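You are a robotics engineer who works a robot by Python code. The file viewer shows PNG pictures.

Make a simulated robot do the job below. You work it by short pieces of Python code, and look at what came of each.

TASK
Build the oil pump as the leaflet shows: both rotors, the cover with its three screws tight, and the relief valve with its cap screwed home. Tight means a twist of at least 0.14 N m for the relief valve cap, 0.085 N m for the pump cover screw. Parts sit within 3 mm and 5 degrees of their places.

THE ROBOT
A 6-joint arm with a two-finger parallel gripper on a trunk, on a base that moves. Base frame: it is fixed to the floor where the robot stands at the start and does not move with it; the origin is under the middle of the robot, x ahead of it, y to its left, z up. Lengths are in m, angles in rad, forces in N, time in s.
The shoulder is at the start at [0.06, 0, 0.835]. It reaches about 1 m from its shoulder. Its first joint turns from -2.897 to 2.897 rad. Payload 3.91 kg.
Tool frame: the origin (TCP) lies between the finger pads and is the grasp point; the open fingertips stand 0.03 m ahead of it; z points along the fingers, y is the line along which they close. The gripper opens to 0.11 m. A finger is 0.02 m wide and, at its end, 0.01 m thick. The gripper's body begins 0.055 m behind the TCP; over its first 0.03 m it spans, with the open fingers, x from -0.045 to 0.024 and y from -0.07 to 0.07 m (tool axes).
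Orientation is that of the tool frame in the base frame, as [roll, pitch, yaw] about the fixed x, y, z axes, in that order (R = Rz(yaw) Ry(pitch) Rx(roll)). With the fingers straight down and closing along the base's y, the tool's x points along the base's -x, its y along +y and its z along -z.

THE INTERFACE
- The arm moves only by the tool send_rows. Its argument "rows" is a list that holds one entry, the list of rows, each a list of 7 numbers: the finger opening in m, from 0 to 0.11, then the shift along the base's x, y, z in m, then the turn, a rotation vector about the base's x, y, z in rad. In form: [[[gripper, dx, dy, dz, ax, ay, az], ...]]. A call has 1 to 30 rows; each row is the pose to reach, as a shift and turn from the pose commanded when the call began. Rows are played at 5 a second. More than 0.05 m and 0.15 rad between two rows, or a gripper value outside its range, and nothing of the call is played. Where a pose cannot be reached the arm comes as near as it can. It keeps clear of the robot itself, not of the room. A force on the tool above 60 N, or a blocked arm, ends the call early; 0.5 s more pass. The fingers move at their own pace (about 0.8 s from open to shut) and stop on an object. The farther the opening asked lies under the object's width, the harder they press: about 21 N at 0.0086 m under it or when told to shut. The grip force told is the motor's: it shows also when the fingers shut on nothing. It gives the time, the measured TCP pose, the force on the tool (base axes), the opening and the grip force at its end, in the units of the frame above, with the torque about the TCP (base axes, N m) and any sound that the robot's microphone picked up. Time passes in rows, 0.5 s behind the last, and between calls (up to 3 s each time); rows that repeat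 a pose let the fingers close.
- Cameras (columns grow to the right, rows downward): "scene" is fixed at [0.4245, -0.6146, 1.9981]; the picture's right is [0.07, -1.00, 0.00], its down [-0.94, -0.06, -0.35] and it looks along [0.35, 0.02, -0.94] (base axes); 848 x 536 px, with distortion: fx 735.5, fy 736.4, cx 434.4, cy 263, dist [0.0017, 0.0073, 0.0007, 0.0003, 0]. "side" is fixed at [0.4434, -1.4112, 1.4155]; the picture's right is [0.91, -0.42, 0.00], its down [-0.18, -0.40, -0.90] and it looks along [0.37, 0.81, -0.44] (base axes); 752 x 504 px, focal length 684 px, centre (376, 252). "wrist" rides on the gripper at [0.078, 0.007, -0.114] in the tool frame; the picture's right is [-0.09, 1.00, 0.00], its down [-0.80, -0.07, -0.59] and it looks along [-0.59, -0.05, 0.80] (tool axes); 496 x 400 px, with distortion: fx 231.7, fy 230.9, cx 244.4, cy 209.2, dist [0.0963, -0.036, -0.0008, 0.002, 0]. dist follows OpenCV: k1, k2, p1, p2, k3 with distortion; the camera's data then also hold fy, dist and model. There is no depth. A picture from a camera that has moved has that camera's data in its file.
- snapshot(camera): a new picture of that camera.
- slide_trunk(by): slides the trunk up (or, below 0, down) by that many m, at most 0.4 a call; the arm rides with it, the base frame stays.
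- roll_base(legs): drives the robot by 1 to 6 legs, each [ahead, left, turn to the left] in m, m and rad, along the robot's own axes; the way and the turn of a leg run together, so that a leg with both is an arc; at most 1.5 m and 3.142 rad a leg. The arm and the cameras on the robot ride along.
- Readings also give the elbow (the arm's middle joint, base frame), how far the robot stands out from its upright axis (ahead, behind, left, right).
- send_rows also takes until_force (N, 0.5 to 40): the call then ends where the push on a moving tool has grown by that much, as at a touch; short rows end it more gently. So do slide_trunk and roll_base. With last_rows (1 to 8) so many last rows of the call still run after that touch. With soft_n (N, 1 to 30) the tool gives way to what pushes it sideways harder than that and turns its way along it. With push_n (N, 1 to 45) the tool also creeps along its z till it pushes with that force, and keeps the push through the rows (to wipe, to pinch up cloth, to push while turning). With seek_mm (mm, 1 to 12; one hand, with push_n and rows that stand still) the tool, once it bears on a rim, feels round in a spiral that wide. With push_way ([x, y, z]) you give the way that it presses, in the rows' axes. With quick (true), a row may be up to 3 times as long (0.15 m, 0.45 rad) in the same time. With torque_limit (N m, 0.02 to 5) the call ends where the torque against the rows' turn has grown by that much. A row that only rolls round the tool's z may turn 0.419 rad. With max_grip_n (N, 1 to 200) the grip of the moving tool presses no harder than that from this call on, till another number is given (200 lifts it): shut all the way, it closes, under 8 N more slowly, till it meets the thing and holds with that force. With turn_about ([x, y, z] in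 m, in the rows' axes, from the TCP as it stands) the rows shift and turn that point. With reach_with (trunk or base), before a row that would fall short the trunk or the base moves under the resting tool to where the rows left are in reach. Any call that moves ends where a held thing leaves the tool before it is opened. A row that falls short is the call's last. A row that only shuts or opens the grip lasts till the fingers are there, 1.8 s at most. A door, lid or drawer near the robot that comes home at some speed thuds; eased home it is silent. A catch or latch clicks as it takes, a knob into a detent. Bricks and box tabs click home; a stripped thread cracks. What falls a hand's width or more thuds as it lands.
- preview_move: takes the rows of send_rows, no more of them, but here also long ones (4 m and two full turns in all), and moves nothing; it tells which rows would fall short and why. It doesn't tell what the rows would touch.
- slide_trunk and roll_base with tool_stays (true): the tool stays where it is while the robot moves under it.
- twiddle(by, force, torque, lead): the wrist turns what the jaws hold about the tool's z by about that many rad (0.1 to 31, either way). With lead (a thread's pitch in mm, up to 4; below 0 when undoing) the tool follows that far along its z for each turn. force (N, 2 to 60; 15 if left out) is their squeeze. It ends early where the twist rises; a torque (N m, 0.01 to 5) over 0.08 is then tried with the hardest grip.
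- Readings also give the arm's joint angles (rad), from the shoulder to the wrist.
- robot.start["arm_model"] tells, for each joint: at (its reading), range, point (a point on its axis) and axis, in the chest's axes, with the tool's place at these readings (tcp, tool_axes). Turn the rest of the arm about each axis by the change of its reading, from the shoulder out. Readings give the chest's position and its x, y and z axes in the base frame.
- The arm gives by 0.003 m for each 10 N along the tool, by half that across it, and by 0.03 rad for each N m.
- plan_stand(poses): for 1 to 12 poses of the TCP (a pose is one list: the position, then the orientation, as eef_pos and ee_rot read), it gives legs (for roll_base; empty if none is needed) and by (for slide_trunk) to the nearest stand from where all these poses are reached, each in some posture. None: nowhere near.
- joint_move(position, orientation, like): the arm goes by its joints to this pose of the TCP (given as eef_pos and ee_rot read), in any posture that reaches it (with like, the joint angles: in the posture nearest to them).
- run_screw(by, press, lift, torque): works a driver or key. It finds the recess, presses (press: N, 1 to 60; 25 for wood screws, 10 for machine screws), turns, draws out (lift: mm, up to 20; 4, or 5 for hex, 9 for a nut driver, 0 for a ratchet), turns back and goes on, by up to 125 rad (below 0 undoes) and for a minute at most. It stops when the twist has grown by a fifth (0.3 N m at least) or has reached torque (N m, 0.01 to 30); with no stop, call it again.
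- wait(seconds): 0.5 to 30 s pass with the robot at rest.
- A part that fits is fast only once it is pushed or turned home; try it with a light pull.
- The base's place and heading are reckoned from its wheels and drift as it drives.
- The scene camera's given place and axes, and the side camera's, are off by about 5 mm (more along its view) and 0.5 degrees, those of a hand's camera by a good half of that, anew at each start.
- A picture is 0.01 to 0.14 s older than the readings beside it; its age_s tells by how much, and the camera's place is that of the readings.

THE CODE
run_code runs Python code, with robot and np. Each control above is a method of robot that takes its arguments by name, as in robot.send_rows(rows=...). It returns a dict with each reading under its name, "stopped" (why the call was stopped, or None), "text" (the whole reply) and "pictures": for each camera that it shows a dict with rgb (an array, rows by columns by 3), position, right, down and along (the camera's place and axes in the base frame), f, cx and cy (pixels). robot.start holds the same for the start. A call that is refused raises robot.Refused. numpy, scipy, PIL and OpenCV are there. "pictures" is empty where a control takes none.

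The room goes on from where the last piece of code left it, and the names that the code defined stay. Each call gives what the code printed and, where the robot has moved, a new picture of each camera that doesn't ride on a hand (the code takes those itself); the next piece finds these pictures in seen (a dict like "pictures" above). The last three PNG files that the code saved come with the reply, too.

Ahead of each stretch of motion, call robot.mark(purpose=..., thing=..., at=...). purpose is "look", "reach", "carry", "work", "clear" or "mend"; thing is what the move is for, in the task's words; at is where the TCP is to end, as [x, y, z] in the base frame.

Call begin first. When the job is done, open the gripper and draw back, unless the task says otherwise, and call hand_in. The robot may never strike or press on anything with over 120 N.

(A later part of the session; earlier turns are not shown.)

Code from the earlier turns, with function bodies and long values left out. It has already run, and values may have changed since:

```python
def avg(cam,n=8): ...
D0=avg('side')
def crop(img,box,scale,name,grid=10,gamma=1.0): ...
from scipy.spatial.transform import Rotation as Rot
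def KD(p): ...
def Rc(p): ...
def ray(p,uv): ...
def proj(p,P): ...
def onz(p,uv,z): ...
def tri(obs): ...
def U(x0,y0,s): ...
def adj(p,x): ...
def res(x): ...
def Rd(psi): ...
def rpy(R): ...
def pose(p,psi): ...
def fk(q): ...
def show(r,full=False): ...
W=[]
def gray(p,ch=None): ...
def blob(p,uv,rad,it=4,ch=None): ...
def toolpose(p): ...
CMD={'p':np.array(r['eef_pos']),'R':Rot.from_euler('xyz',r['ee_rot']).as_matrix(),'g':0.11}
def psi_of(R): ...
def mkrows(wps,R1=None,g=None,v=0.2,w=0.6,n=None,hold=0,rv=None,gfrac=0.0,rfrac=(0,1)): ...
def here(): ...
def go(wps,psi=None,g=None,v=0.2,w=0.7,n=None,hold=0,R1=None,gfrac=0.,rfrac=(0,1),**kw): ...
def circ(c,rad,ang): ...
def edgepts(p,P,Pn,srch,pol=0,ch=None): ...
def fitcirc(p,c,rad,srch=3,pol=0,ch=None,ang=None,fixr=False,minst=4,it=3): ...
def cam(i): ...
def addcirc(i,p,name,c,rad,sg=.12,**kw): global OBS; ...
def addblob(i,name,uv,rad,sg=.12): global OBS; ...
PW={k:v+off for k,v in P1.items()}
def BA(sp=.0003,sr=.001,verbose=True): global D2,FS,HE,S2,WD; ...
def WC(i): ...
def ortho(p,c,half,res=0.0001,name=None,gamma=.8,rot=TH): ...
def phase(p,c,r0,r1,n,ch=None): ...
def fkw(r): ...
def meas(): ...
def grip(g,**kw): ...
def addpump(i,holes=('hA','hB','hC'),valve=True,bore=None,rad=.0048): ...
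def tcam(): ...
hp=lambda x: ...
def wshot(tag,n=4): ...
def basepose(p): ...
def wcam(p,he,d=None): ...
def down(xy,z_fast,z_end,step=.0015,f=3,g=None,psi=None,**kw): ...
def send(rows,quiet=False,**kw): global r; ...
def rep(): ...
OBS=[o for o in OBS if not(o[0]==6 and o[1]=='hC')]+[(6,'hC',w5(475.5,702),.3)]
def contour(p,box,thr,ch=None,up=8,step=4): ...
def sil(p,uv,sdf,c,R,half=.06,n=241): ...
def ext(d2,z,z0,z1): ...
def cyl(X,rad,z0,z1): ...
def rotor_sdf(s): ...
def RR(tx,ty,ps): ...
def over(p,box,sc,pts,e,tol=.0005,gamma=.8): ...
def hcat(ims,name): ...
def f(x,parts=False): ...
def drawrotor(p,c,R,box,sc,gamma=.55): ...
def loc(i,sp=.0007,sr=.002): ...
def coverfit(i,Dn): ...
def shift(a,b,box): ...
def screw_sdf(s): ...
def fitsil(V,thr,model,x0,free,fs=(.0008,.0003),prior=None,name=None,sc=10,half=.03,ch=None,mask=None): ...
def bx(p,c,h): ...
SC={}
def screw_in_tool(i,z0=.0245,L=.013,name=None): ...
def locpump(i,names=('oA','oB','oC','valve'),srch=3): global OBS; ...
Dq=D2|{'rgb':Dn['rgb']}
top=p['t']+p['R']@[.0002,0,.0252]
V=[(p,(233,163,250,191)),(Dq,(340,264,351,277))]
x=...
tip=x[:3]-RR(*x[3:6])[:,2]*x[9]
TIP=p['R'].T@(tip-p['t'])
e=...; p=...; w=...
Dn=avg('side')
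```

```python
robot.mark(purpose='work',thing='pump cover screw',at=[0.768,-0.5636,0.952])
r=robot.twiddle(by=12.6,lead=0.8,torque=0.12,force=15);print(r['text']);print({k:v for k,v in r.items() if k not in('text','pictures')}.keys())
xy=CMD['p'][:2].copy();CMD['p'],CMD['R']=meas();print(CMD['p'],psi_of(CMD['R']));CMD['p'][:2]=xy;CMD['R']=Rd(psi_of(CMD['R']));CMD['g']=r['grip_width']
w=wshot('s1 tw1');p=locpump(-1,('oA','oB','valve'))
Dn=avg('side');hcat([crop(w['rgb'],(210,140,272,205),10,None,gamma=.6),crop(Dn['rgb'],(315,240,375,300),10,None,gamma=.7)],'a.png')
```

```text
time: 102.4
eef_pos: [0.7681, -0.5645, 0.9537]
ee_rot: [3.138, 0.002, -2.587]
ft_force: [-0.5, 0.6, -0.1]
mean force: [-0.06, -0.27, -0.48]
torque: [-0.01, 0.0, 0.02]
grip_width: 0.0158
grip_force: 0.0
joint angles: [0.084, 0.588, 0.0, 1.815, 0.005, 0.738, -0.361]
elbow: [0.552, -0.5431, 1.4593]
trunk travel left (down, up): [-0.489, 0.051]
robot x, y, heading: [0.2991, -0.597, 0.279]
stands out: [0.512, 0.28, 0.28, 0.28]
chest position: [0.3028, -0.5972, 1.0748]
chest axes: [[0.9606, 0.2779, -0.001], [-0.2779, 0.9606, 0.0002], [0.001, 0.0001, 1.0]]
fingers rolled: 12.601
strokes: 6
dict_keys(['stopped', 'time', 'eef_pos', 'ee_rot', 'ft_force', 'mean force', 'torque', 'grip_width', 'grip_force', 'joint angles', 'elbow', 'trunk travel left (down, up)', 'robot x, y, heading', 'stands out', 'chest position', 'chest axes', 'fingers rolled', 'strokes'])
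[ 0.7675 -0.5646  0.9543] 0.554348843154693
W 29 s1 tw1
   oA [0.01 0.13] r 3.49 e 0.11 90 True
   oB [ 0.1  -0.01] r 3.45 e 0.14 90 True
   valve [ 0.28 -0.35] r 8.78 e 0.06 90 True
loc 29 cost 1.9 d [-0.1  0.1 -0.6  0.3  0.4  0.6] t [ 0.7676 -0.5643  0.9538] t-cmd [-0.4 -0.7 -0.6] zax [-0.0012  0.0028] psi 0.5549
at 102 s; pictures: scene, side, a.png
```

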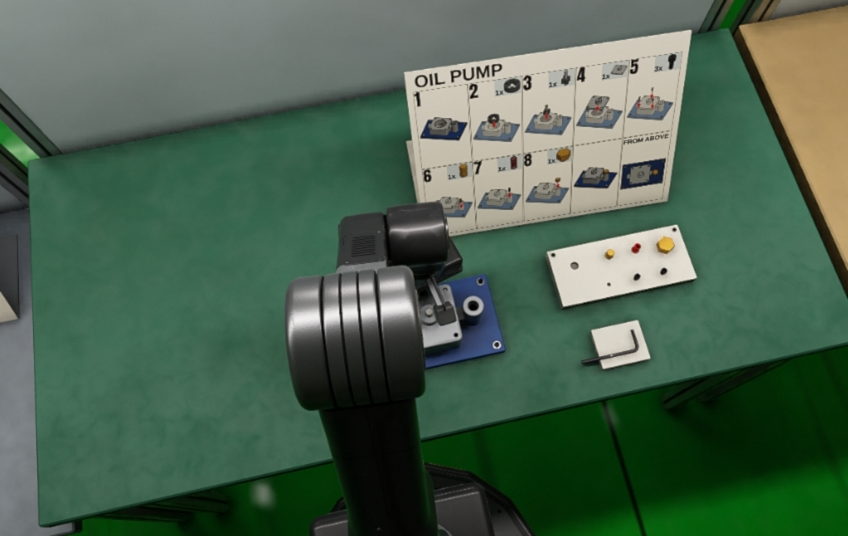

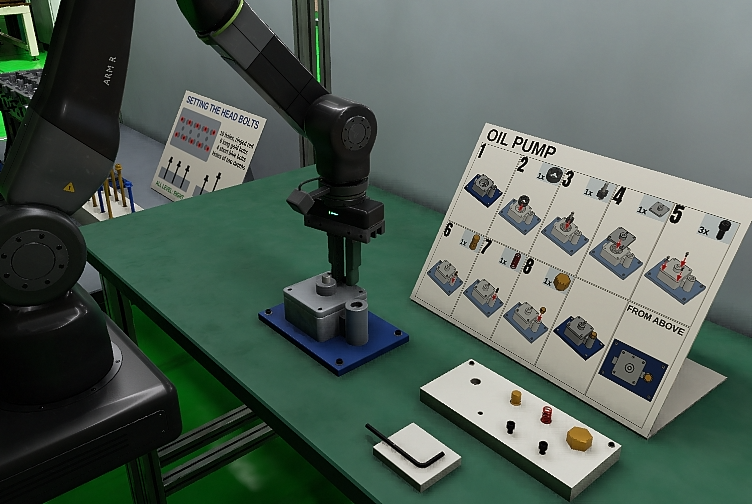

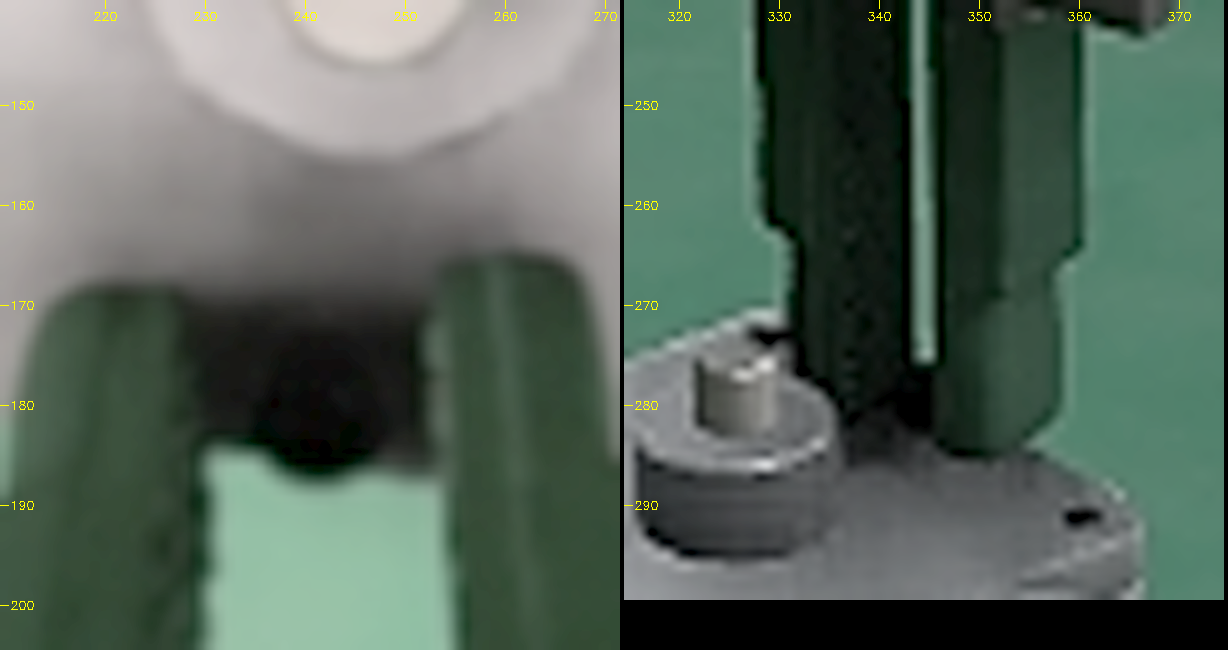

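```python
def head_z_side(Dn,xy,rad=.0043,z0=.929,srch=3):
    q=D2|{'rgb':Dn['rgb']};d=np.r_[xy[:2],0]-np.r_[q['position'][:2],0];d/=np.linalg.norm(d)
    P=(np.r_[xy[:2],z0]+rad*d)[None];uv,st=edgepts(q,P,P+[0,0,.001],srch,pol=1)
    dv=proj(q,P+[0,0,.001])[0,1]-proj(q,P)[0,1]
    return z0+(uv[0,1]-proj(q,P)[0,1])/dv*.001,st
def head_z_wrist(i,xy,rad=.0044,z0=.929,srch=3):
    q=WC(i);d=np.r_[xy[:2],0]-np.r_[q['position'][:2],0];d/=np.linalg.norm(d)
    P=(np.r_[xy[:2],z0]+rad*d)[None];uv,st=edgepts(q,P,P+[0,0,.001],srch,pol=1)
    dv=proj(q,P+[0,0,.001])[0]-proj(q,P)[0]
    return z0+(uv[0]-proj(q,P)[0])@dv/(dv@dv)*.001,st
print(head_z_side(Dn,PW['hC']),head_z_side(D0,SC['s1'],z0=.891),head_z_wrist(28,PW['hC']),head_z_wrist(29,PW['hC']))
```

```text
(np.float64(0.929), array([79.6207])) (np.float64(0.8908517174258019), array([169.5354])) (np.float64(0.9304976538423738), array([45.6398])) (np.float64(0.9280731016701183), array([49.8242]))
at 102 s; pictures: none, as the robot has not moved
```

```python
def tw(by,lead,torque,force=15):
    global r
    r=robot.twiddle(by=by,lead=lead,torque=torque,force=force);show(r);print('stopped:',r['stopped'])
    xy=CMD['p'][:2].copy();CMD['p'],CMD['R']=meas();print(CMD['p'],psi_of(CMD['R']),CMD['R'][:2,2]);CMD['p'][:2]=xy;CMD['R']=Rd(psi_of(CMD['R']));CMD['g']=r['grip_width']
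tw(25,.8,.12)
w=wshot('s1 tw2');p=locpump(-1,('oA','oB','valve'))
Dn=avg('side');hcat([crop(w['rgb'],(210,140,272,205),10,None,gamma=.6),crop(Dn['rgb'],(315,240,375,300),10,None,gamma=.7)],'a.png')
print(head_z_side(Dn,PW['hC'],z0=.927),head_z_wrist(-1,PW['hC'],z0=.927))
```

```text
time: 160.2 | eef_pos: [0.768, -0.5633, 0.9543] | ee_rot: [-3.139, 0.007, -0.702] | ft_force: [-0.1, -0.3, 0.0] | mean force: [0.19, 0.09, -0.73] | torque: [-0.01, 0.02, 0.0] | grip_width: 0.0159 | grip_force: 0.1 | joint angles: [0.086, 0.588, 0.0, 1.813, 0.01, 0.744, -2.253] | fingers rolled: 17.436 | strokes: 11 | stopped: the twist at the wrist rose to the torque asked for
stopped: the twist at the wrist rose to the torque asked for
[ 0.7677 -0.5636  0.9546] 2.4403957215353214 [-0.0031  0.0063]
W 30 s1 tw2
   oB [0.09 0.79] r 3.11 e 0.16 90 True
   valve [-0.28  1.14] r 8.20 e 0.06 87 True
loc 30 cost 2.9 d [ 0.7 -0.9  0.8 -0.2  0.3 -0.6] t [ 0.7685 -0.5646  0.9554] t-cmd [ 0.5 -1.   0.8] zax [-0.0025  0.0042] psi 2.4398
(np.float64(0.9219096399411822), array([0.])) (np.float64(0.9274087226859117), array([46.8015]))
at 160 s; pictures: scene, side, a.png
```

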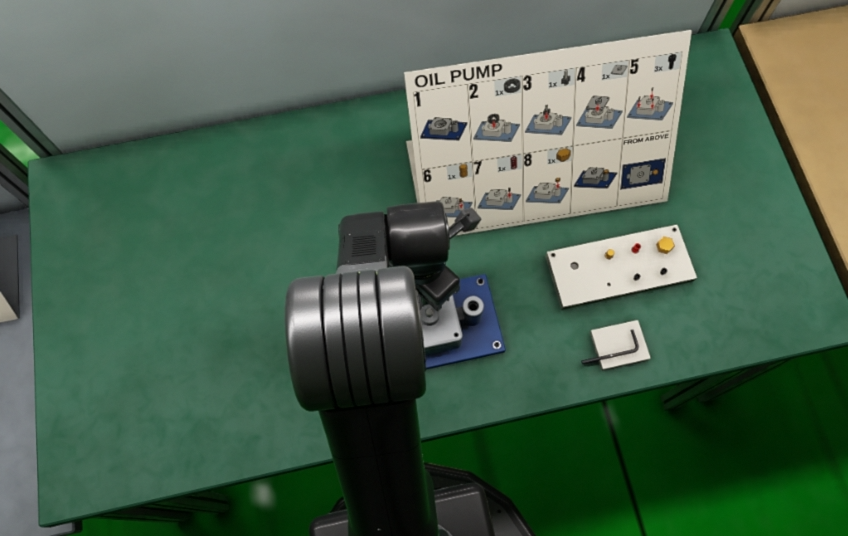

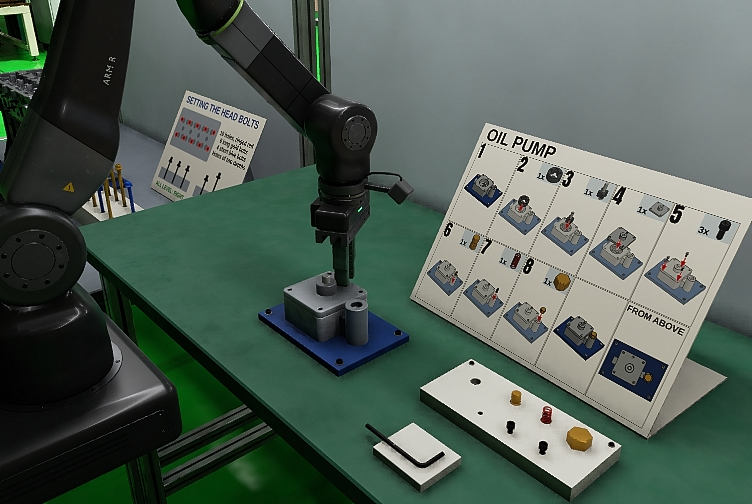

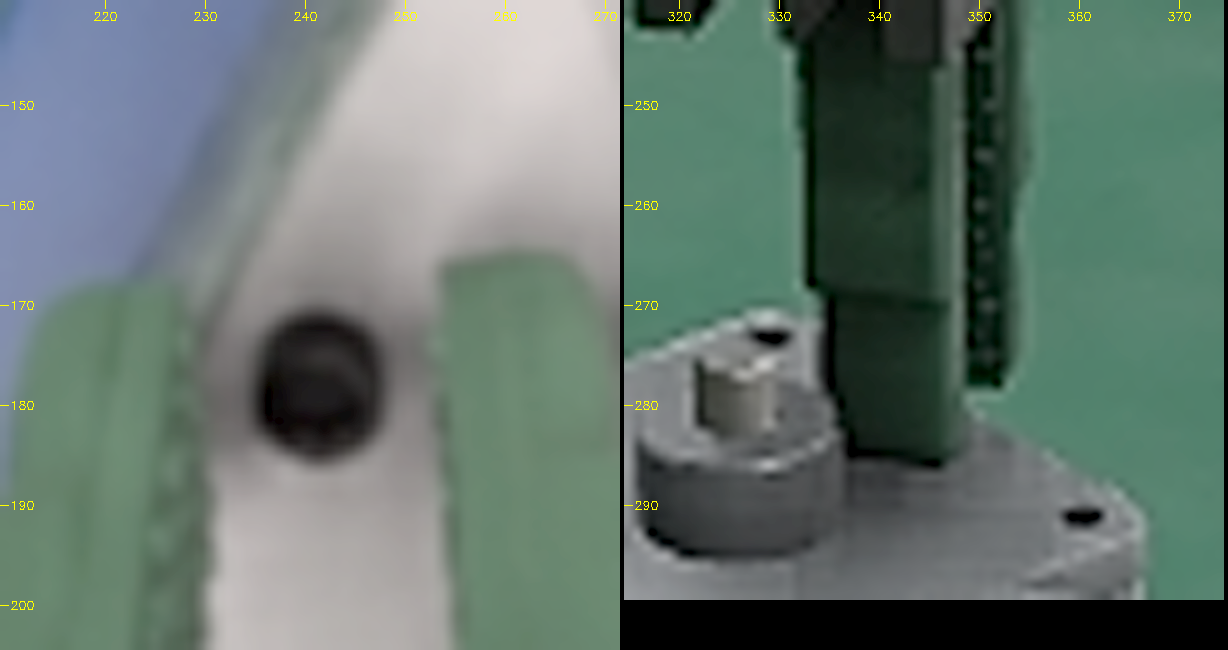

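```python
robot.mark(purpose='reach',thing='pump cover screw',at=[0.8336,-0.9048,0.915])
p0=CMD['p'].copy()
go([p0+[0,0,.025],[0.776,-0.60,0.995],[0.80,-0.75,0.985],[0.829,-0.885,0.95],[0.8330,-0.9052,0.932]],psi=.29,g=.02,v=.2,w=.74,rfrac=(.06,.97))
w=wshot('over s2');Sn=avg('scene');Dn=avg('side')
crop(Dn['rgb'],(270,260,385,350),9,'c.png',gamma=.7)
c=np.r_[PW['hC'][:2],.9265]
V=[(q,bx(q,c-[0,0,.003],h)) for q,h in((WC(30),11),(D2|{'rgb':Dn['rgb']},7),(S2|{'rgb':Sn['rgb']},6))]
x=fitsil(V,20,lambda s:(lambda X:cyl(X,s[0]-.0004,-s[1]+.0004,-.0004)-.0004),np.r_[c,0,0,0,.0045,.006],[0,1,2,6,7],name='a.png',sc=20);print(x)
print(head_z_side(Dn,PW['hC'],z0=.927))
```

```text
time: 164.9 | eef_pos: [0.8326, -0.9066, 0.9315] | ee_rot: [-3.135, 0.008, -2.853] | ft_force: [-0.4, -0.8, -0.1] | torque: [0.0, 0.02, 0.0] | grip_width: 0.0201 | grip_force: 0.0 | joint angles: [0.771, 0.883, 0.0, 1.3, 0.002, 0.948, -0.778] | joints allow a turn about the tool's z of: [3.665, -2.094]
   cmd [ 0.833  -0.9052  0.932 ] cam-cmd [ 0.4 -0.4  0.8] eef-cmd [-0.4 -1.4 -0.5] psi 0.2886 zax [ 0.0087 -0.0028] trunk 0.051
W 31 over s2
[ 0.7681 -0.5638  0.9266  0.      0.      0.      0.0046  0.0064]
(np.float64(0.9264909639941182), array([47.9959]))
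at 165 s; pictures: scene, side, c.png, a.png
```

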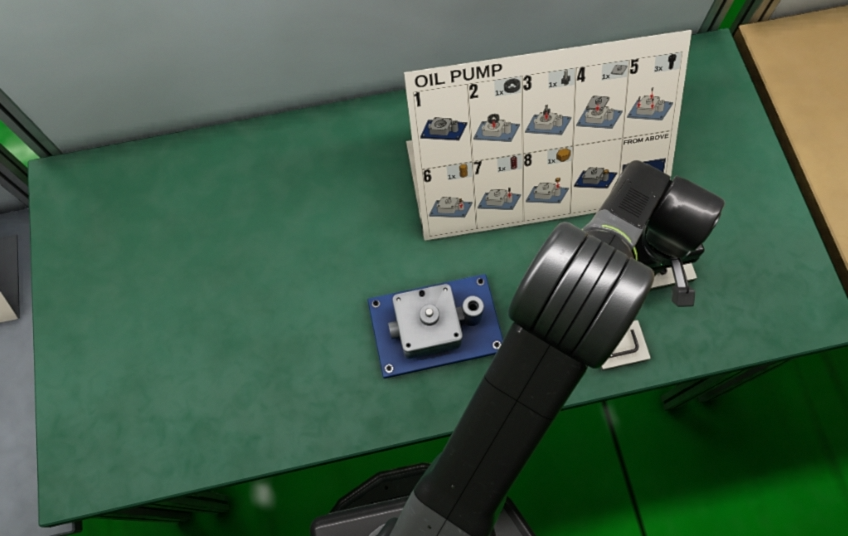

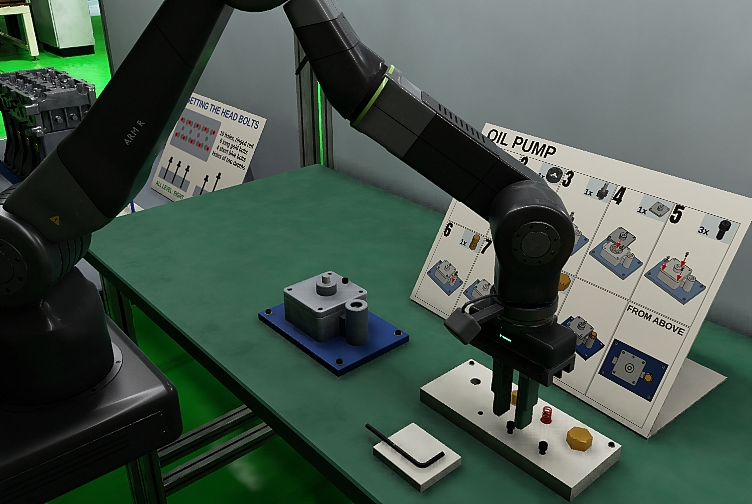

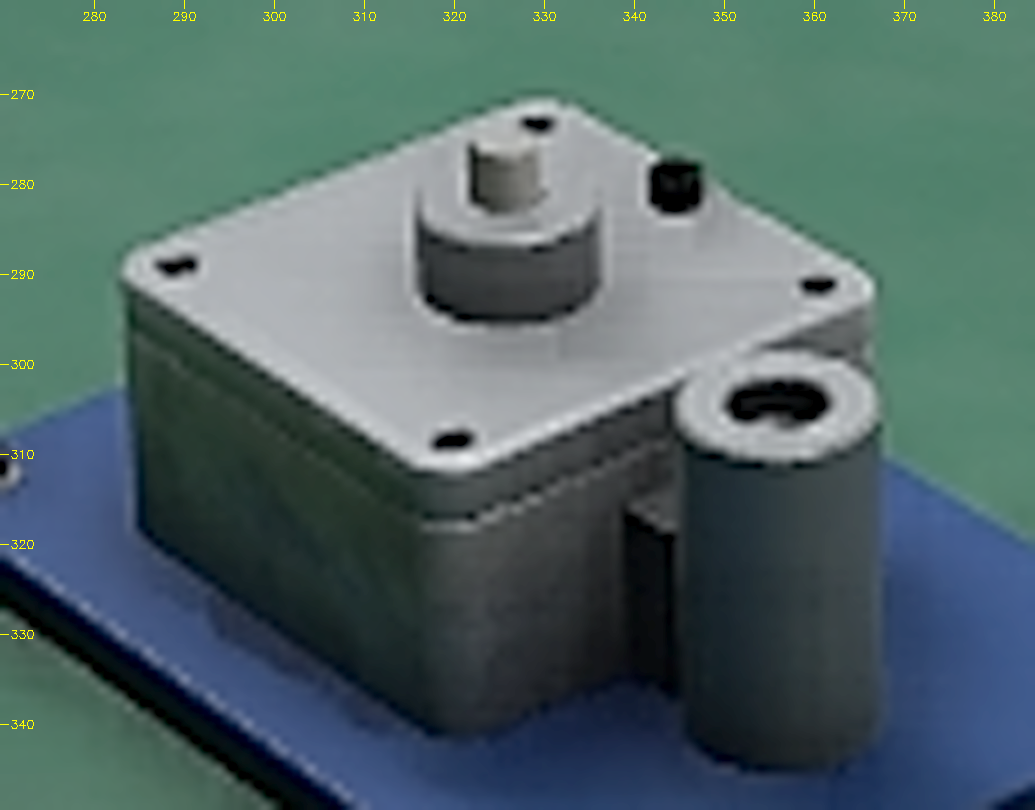

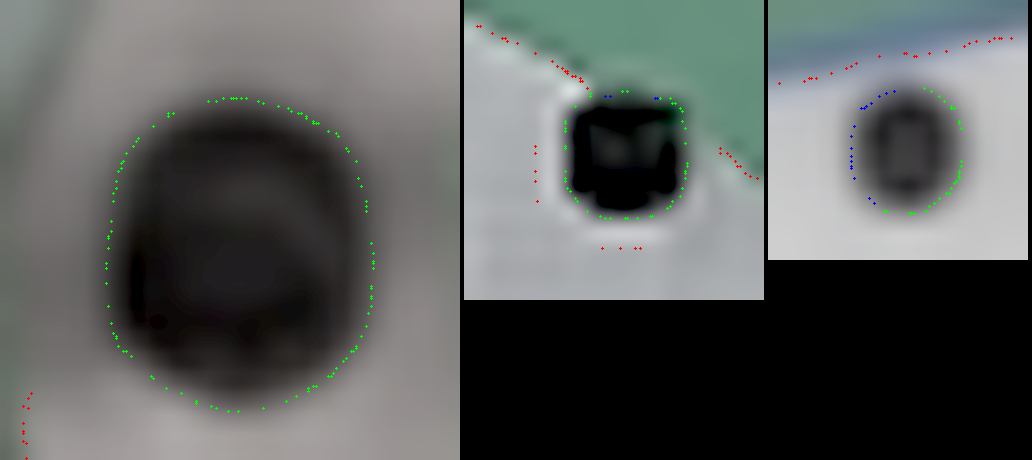

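```python
def retilt(bias=(0,0),k=.85):
    m,Rm=meas();z=(Rm[:2,2]-np.array(bias))*k
    CMD['R']=Rot.from_rotvec([z[1],-z[0],0]).as_matrix()@Rd(psi_of(CMD['R']));print('tilt',CMD['R'][:2,2],Rm[:2,2])
retilt((0,.0005));W[-1]['cmdR']=CMD['R'].copy();W[-1].pop('_k',None)
def screw_seen(i,k):
    q=WC(i);c=PW[k]-[0,0,.006]
    x=fitsil([(q,bx(q,c,13))],30,screw_sdf,np.r_[PW[k][:2],.8911,0,0,0,.0046,.0063,.003,.0132],[0,1]);print(k,x[:3],'t',q['t'],'t-cmd',q['t']-W[i]['cmd']);return x[:3]-q['t']
d=screw_seen(-1,'s2')
go(np.r_[CMD['p'][:2]+d[:2],0.9153],psi=.29,g=.02,v=.05)
w=wshot('s2 pre');c=screw_in_tool(-1,z0=WC(-1)['t'][2]-.8911);print(c)
if np.abs(c[0][:2]).max()<.0012:
    grip(0.0);w=wshot('s2 grip');print(screw_in_tool(-1,z0=c[0][2]))
hcat([crop(W[i]['rgb'],(210,150,272,205),10,None,gamma=.6) for i in(-2,-1)],'a.png')
```

```text
tilt [ 0.0078 -0.0033] [ 0.0091 -0.0034]
s2 [ 0.835  -0.9049  0.8911] t [ 0.833  -0.9058  0.9321] t-cmd [ 0.     -0.0006  0.0001]
time: 165.7 | eef_pos: [0.8361, -0.9066, 0.9161] | ee_rot: [-3.14, -0.001, -2.853] | ft_force: [0.5, 0.4, 0.4] | torque: [0.0, 0.01, -0.02] | grip_width: 0.0201 | grip_force: 0.1 | joint angles: [0.766, 0.915, 0.0, 1.295, -0.003, 0.93, -0.771] | joints allow a turn about the tool's z of: [3.665, -2.094]
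   cmd [ 0.835  -0.9042  0.9153] cam-cmd [-0.5 -0.9 -0.1] eef-cmd [ 1.1 -2.4  0.8] psi 0.2872 zax [-0.0018 -0.0039] trunk 0.051
W 32 s2 pre
(array([0.0002, 0.0006, 0.0244]), np.float64(0.004301369067907269), 40)
time: 166.5 | eef_pos: [0.8353, -0.9057, 0.9141] | ee_rot: [3.142, -0.003, -2.853] | ft_force: [0.0, 0.1, 0.5] | mean force: [0.26, -0.03, -0.11] | torque: [0.01, 0.02, 0.04] | grip_width: 0.0083 | grip_force: 21.1 | joint angles: [0.768, 0.916, 0.0, 1.292, -0.003, 0.934, -0.771] | joints allow a turn about the tool's z of: [3.665, -2.094]
   cmd [ 0.835  -0.9042  0.9153] cam-cmd [-0.4 -3.6  0.2] eef-cmd [ 0.3 -1.5 -1.2] psi 0.2878 zax [-0.0019 -0.002 ] trunk 0.051
W 33 s2 grip
(array([ 0.0002, -0.0002,  0.0244]), np.float64(0.08322057029698646), 40)
at 167 s; pictures: scene, side, a.png
```

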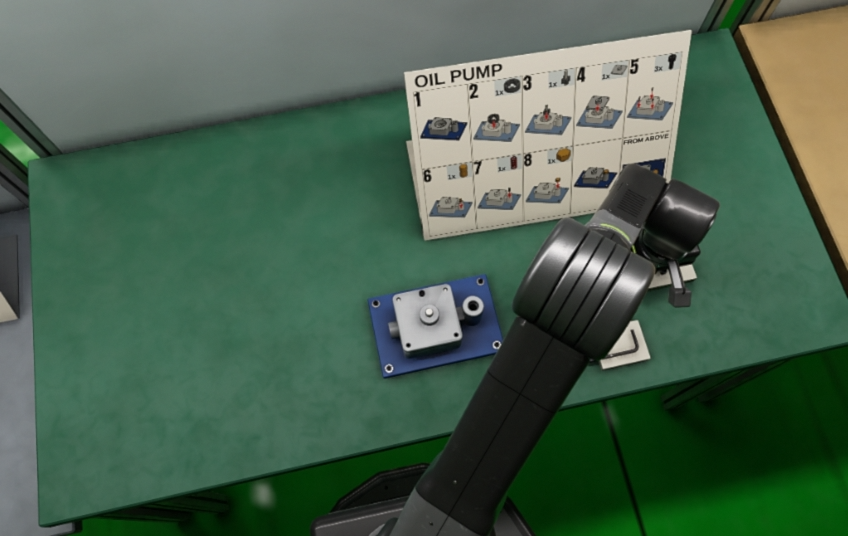

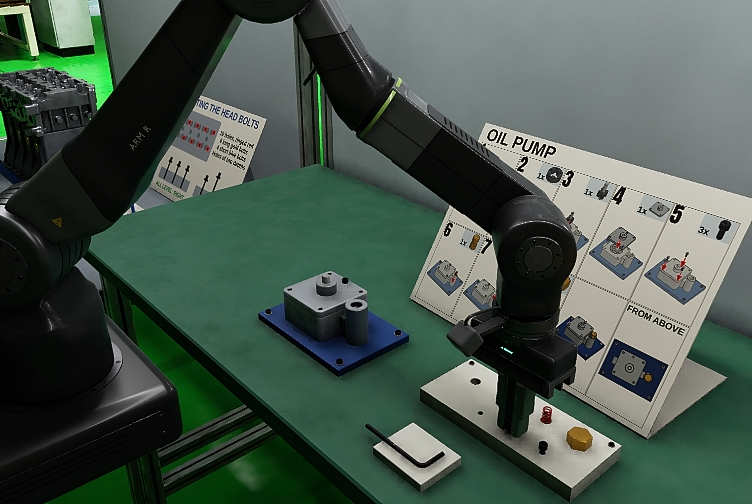

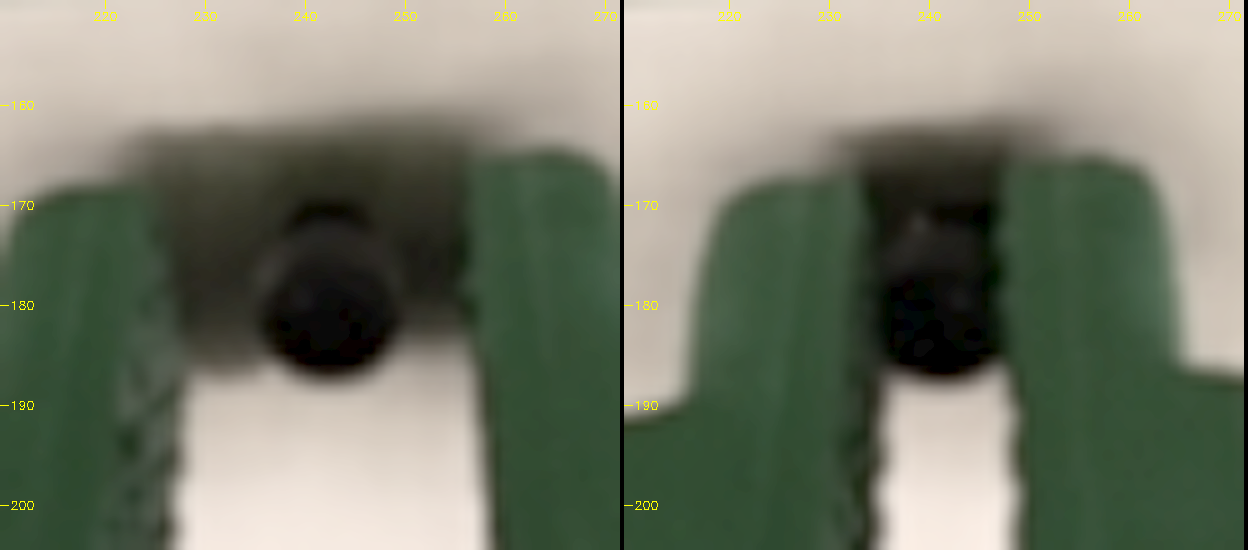

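```python
def carry(wps,psi,tail=(.005,.004,.003,.002,.001),g=None,v=.2,w=.74,rfrac=(.12,.92),gfrac=0.):
    wps=[np.array(a,float) for a in wps];wps[-1]=wps[-1]+[0,0,sum(tail)]
    rows=mkrows(wps,Rd(psi),g,v,w,rfrac=rfrac,gfrac=gfrac)
    for t in tail:
        l=list(rows[-1]);l[3]-=t;rows.append(l)
    return send(rows)
robot.mark(purpose='carry',thing='pump cover screw',at=[0.6859,-0.550,0.955])
p0=CMD['p'].copy()
carry([p0+[0,0,.03],[0.815,-0.86,0.985],[0.73,-0.66,1.008],[0.693,-0.566,1.003],[0.6861,-0.5490,0.971]],psi=.6)
w=wshot('s2 over A');p=locpump(-1,('oB','valve'))
Dn=avg('side')
def screw_held(i,Dn,z0,hole):
    p=WC(i);Dq=D2|{'rgb':Dn['rgb']};top=p['t']+p['R']@[.0002,0,z0];u=proj(Dq,top-[0,0,.0195])
    V=[(p,(233,169,250,191)),(Dq,(int(u[0]-5),int(u[1]-8),int(u[0]+7),int(u[1]+3)))]
    x=fitsil(V,20,screw_sdf,np.r_[top,0,0,0,.0045,.0063,.0027,.0195],[0,1,3,4],name='b.png',sc=20,prior=lambda x:x[3:5]*.01);print(x)
    tip=x[:3]-RR(*x[3:6])[:,2]*x[9];T=p['R'].T@(tip-p['t']);print('tip-hole',(tip-PW[hole])*1e3,'in tool',T);return T
TIP=screw_held(-1,Dn,.0244,'oA')
hcat([crop(w['rgb'],(210,140,272,205),10,None,gamma=.6),crop(Dn['rgb'],(260,245,320,305),10,None,gamma=.7)],'a.png')
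crop(w['rgb'],(0,0,496,260),3,'c.png',grid=20)
```

```text
time: 171.3 | eef_pos: [0.6868, -0.549, 0.9702] | ee_rot: [3.138, 0.003, -2.544] | ft_force: [0.1, 0.4, -0.3] | torque: [0.01, 0.02, 0.02] | grip_width: 0.0083 | grip_force: 21.1 | joint angles: [-0.01, 0.422, 0.0, 2.033, 0.005, 0.684, -0.309] | joints allow a turn about the tool's z of: [3.316, -2.618]
   cmd [ 0.6861 -0.549   0.971 ] cam-cmd [-2.  -0.  -0.5] eef-cmd [ 0.7  0.  -0.8] psi 0.5995 zax [-0.0005  0.0041] trunk 0.051
W 34 s2 over A
   oB [0.76 0.32] r 3.45 e 0.06 90 True
   valve [0.09 1.01] r 8.09 e 0.18 90 False
loc 34 cost 0.5 d [-0.6 -0.4 -0.2 -0.   0.3 -0.4] t [ 0.6851 -0.5494  0.9703] t-cmd [-1.  -0.4 -0.7] zax [-0.0003  0.0031] psi 0.5986
[ 0.6854 -0.5494  0.9459  0.0827 -0.0198  0.      0.0045  0.0063  0.0027  0.0195]
tip-hole [-2.0812  1.0102  6.0298] in tool [0.0009 0.0009 0.0438]
at 171 s; pictures: scene, side, b.png, a.png, c.png
```

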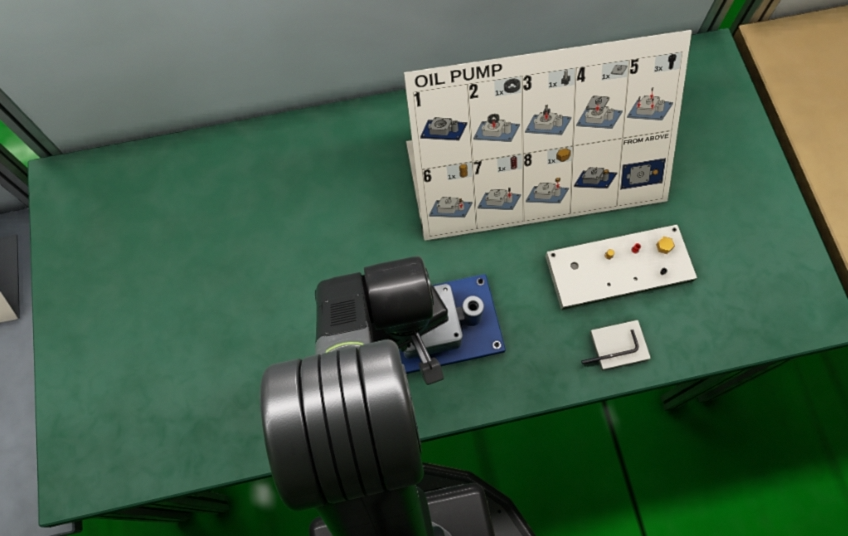

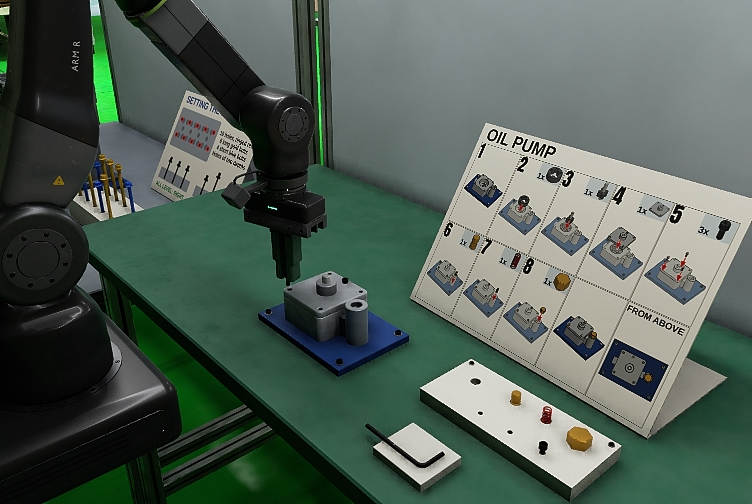

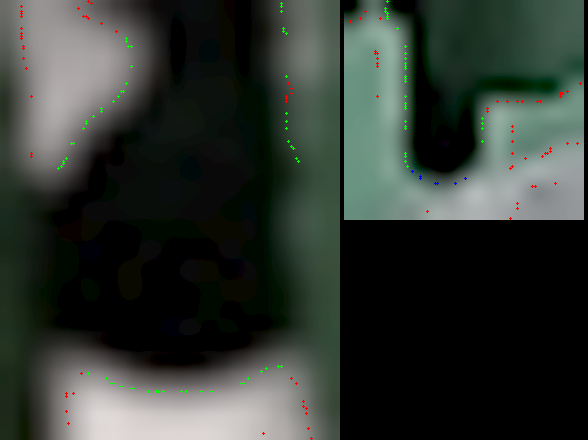

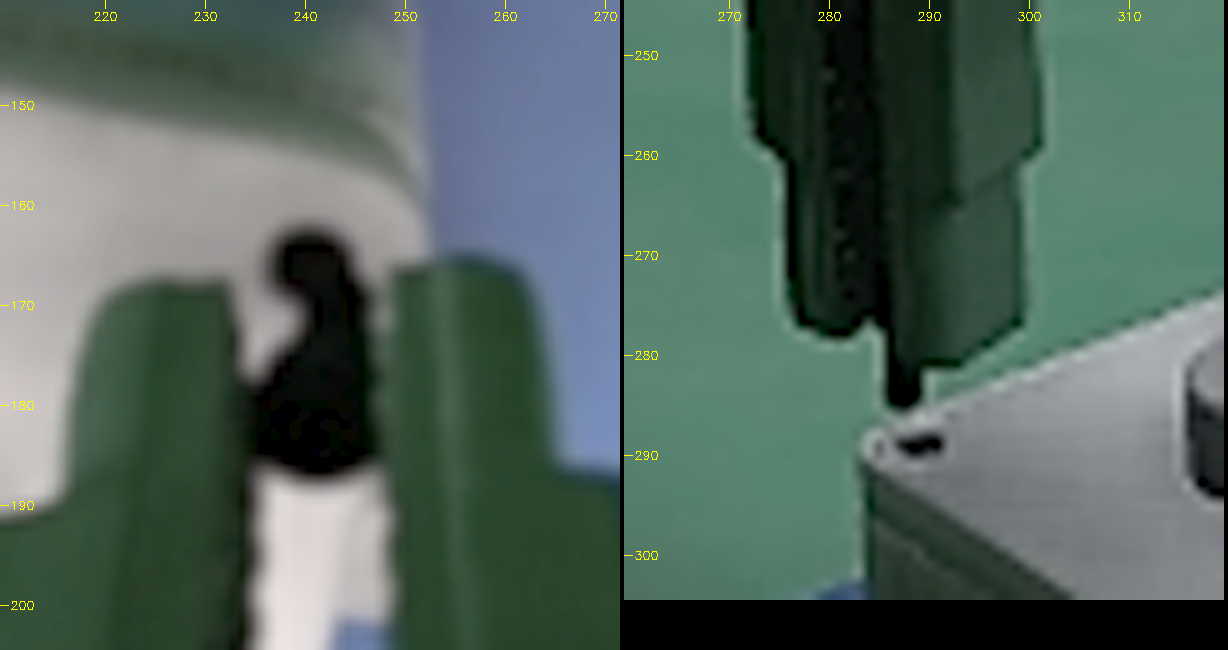

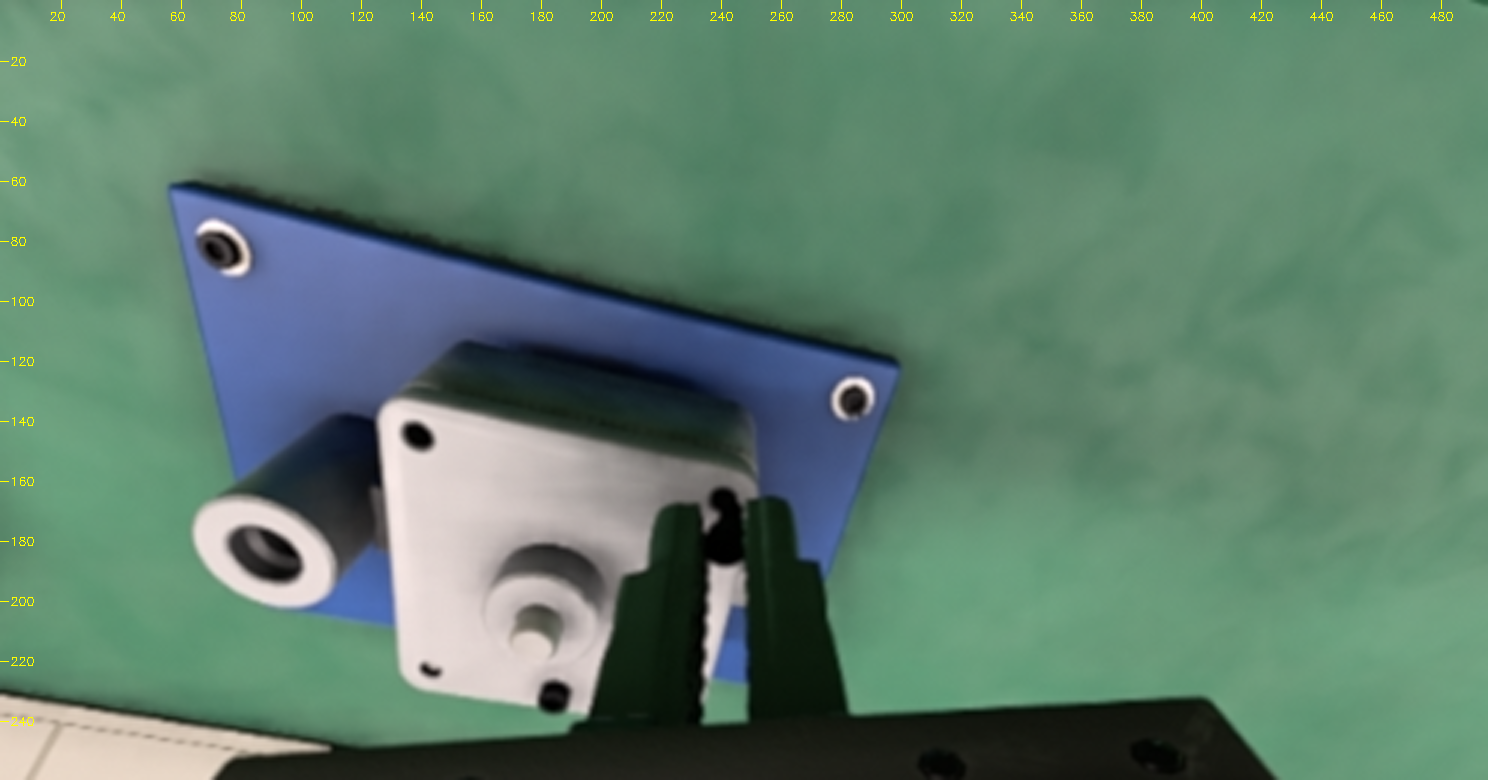

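```python
def hole_near(i,k,span=1.3):
    p=WC(i);a=psi_of(p['R'])+np.pi
    c,rad,e,n=fitcirc(p,PW[k],.00325,pol=1,srch=2.5,ang=a+np.linspace(-span,span,40),fixr=True);print('hole seen',c,(c-PW[k])*1e3,e,n);return c
hs=hole_near(-1,'oA');p=WC(-1);tip=p['t']+p['R']@TIP;print((tip-hs)*1e3)
Dq=D2|{'rgb':Dn['rgb']};print('side hole',blob(Dq,proj(Dq,PW['oA']),3)-proj(Dq,PW['oA']))
d=hs-tip
go(np.r_[CMD['p'][:2]+d[:2],CMD['p'][2]-.0035],psi=.6,v=.008)
w=wshot('s2 near A');p=locpump(-1,('oB',));tip=p['t']+p['R']@TIP;print((tip-hs)*1e3)
Dn=avg('side');hcat([crop(w['rgb'],(210,140,272,205),10,None,gamma=.6),crop(Dn['rgb'],(260,245,320,305),10,None,gamma=.7)],'a.png')
```

```text
hole seen [ 0.6855 -0.5503  0.9205] [-0.4213 -0.2712  0.    ] 0.059347126588173926 40
[-1.6599  1.2814  6.0298]
side hole [0.0532 0.0373]
time: 172.6 | eef_pos: [0.6877, -0.5513, 0.9684] | ee_rot: [3.138, 0.002, -2.544] | ft_force: [-0.3, -0.2, 0.9] | torque: [-0.01, 0.0, 0.03] | grip_width: 0.0083 | grip_force: 20.8 | joint angles: [-0.005, 0.435, 0.0, 2.032, 0.005, 0.675, -0.314] | joints allow a turn about the tool's z of: [3.316, -2.618]
   cmd [ 0.6878 -0.5503  0.9675] cam-cmd [-1.3 -0.1 -0.7] eef-cmd [-0.1 -1.   0.9] psi 0.5975 zax [-0.0013  0.0026] trunk 0.051
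W 35 s2 near A
   oB [ 0.9 -0.1] r 3.51 e 0.06 90 True
loc 35 cost 0.5 d [-0.6  0.  -0.3  0.2  0.3 -0.3] t [ 0.6867 -0.5506  0.9672] t-cmd [-1.1 -0.4 -0.3] zax [-0.0009  0.0025] psi 0.5979
[-0.1032 -0.0187  2.94  ]
at 173 s; pictures: scene, side, a.png
```

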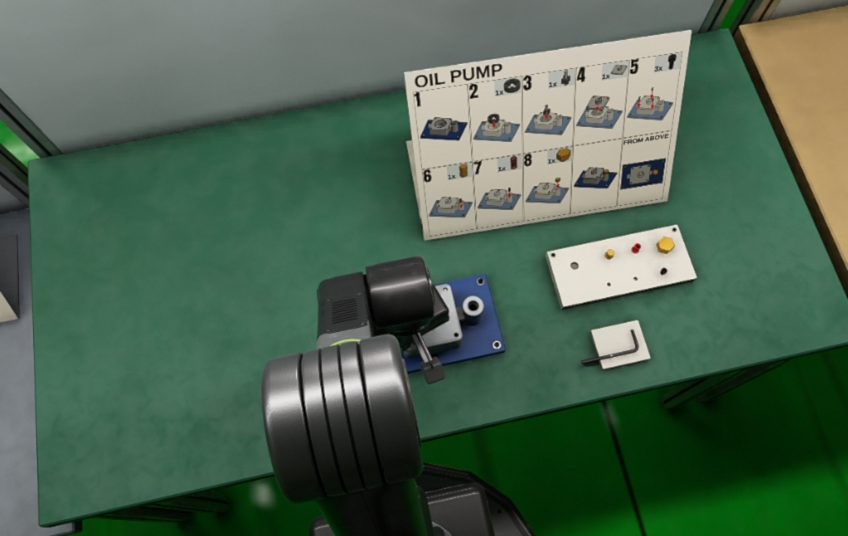

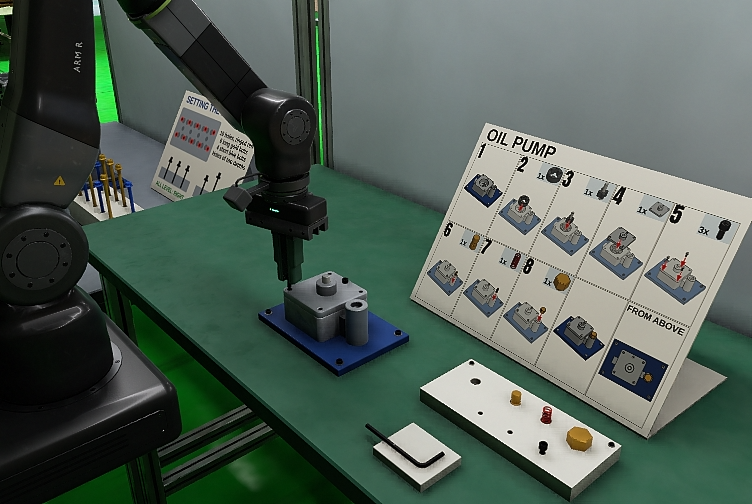

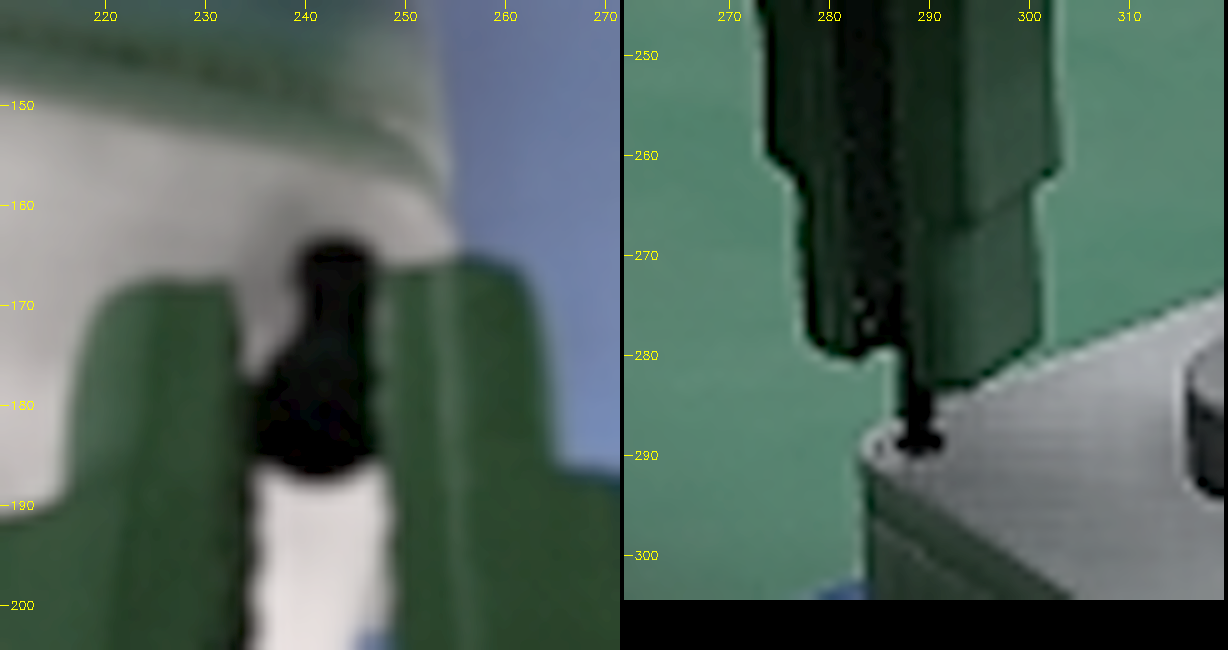

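```python
def feed(p,TIP,gap,k=.7,f=3):
    off_=(p['R']@TIP)[:2];n=int(gap*1e3+14)
    rows=[]
    for i in range(1,n+1):
        s=np.clip((i*.001-gap-.001)/.008,0,1)*k;rows.append([0.,float(off_[0]*s),float(off_[1]*s),-.001*i,0,0,0])
    return send(rows,until_force=f)
feed(p,TIP,.003)
w=wshot('s2 in A');p=locpump(-1,('oB',));tip=p['t']+p['R']@TIP;print((tip-hs)*1e3,(p['t']+p['R']@[0,0,.027]-hs)*1e3,screw_in_tool(-1,.0244))
Dn=avg('side');hcat([crop(w['rgb'],(210,140,272,205),10,None,gamma=.6),crop(Dn['rgb'],(260,245,320,305),10,None,gamma=.7)],'a.png')
```

```text
time: 176.1 | eef_pos: [0.6867, -0.55, 0.9551] | ee_rot: [3.139, 0.003, -2.544] | ft_force: [0.6, -1.3, 1.8] | torque: [-0.01, -0.08, 0.0] | grip_width: 0.0082 | grip_force: 21.6 | joint angles: [-0.009, 0.468, 0.0, 2.046, 0.003, 0.627, -0.311] | joints allow a turn about the tool's z of: [3.316, -2.618] | stopped in row 15: the force on the tool changed by as much as was asked; the commanded pose now lies on the row's line, as far along as the tool got
   cmd [ 0.6869 -0.5501  0.955 ] cam-cmd [-2.3 -0.5 -0.1] eef-cmd [-0.2  0.1  0.1] psi 0.5963 zax [-0.0007  0.0025] trunk 0.051
W 36 s2 in A
   oB [ 0.93 -0.61] r 3.58 e 0.07 90 True
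loc 36 cost 0.8 d [-0.6  0.5 -0.5  0.4  0.2 -0.2] t [ 0.6854 -0.5497  0.9545] t-cmd [-1.4  0.3 -0.5] zax [-0.0001  0.0026] psi 0.5976
[-1.2918  0.8947 -9.7792] [-0.0481  0.6436  7.0509] (array([ 0.0002, -0.0002,  0.0244]), np.float64(0.07719025747272412), 37)
at 176 s; pictures: scene, side, a.png
```

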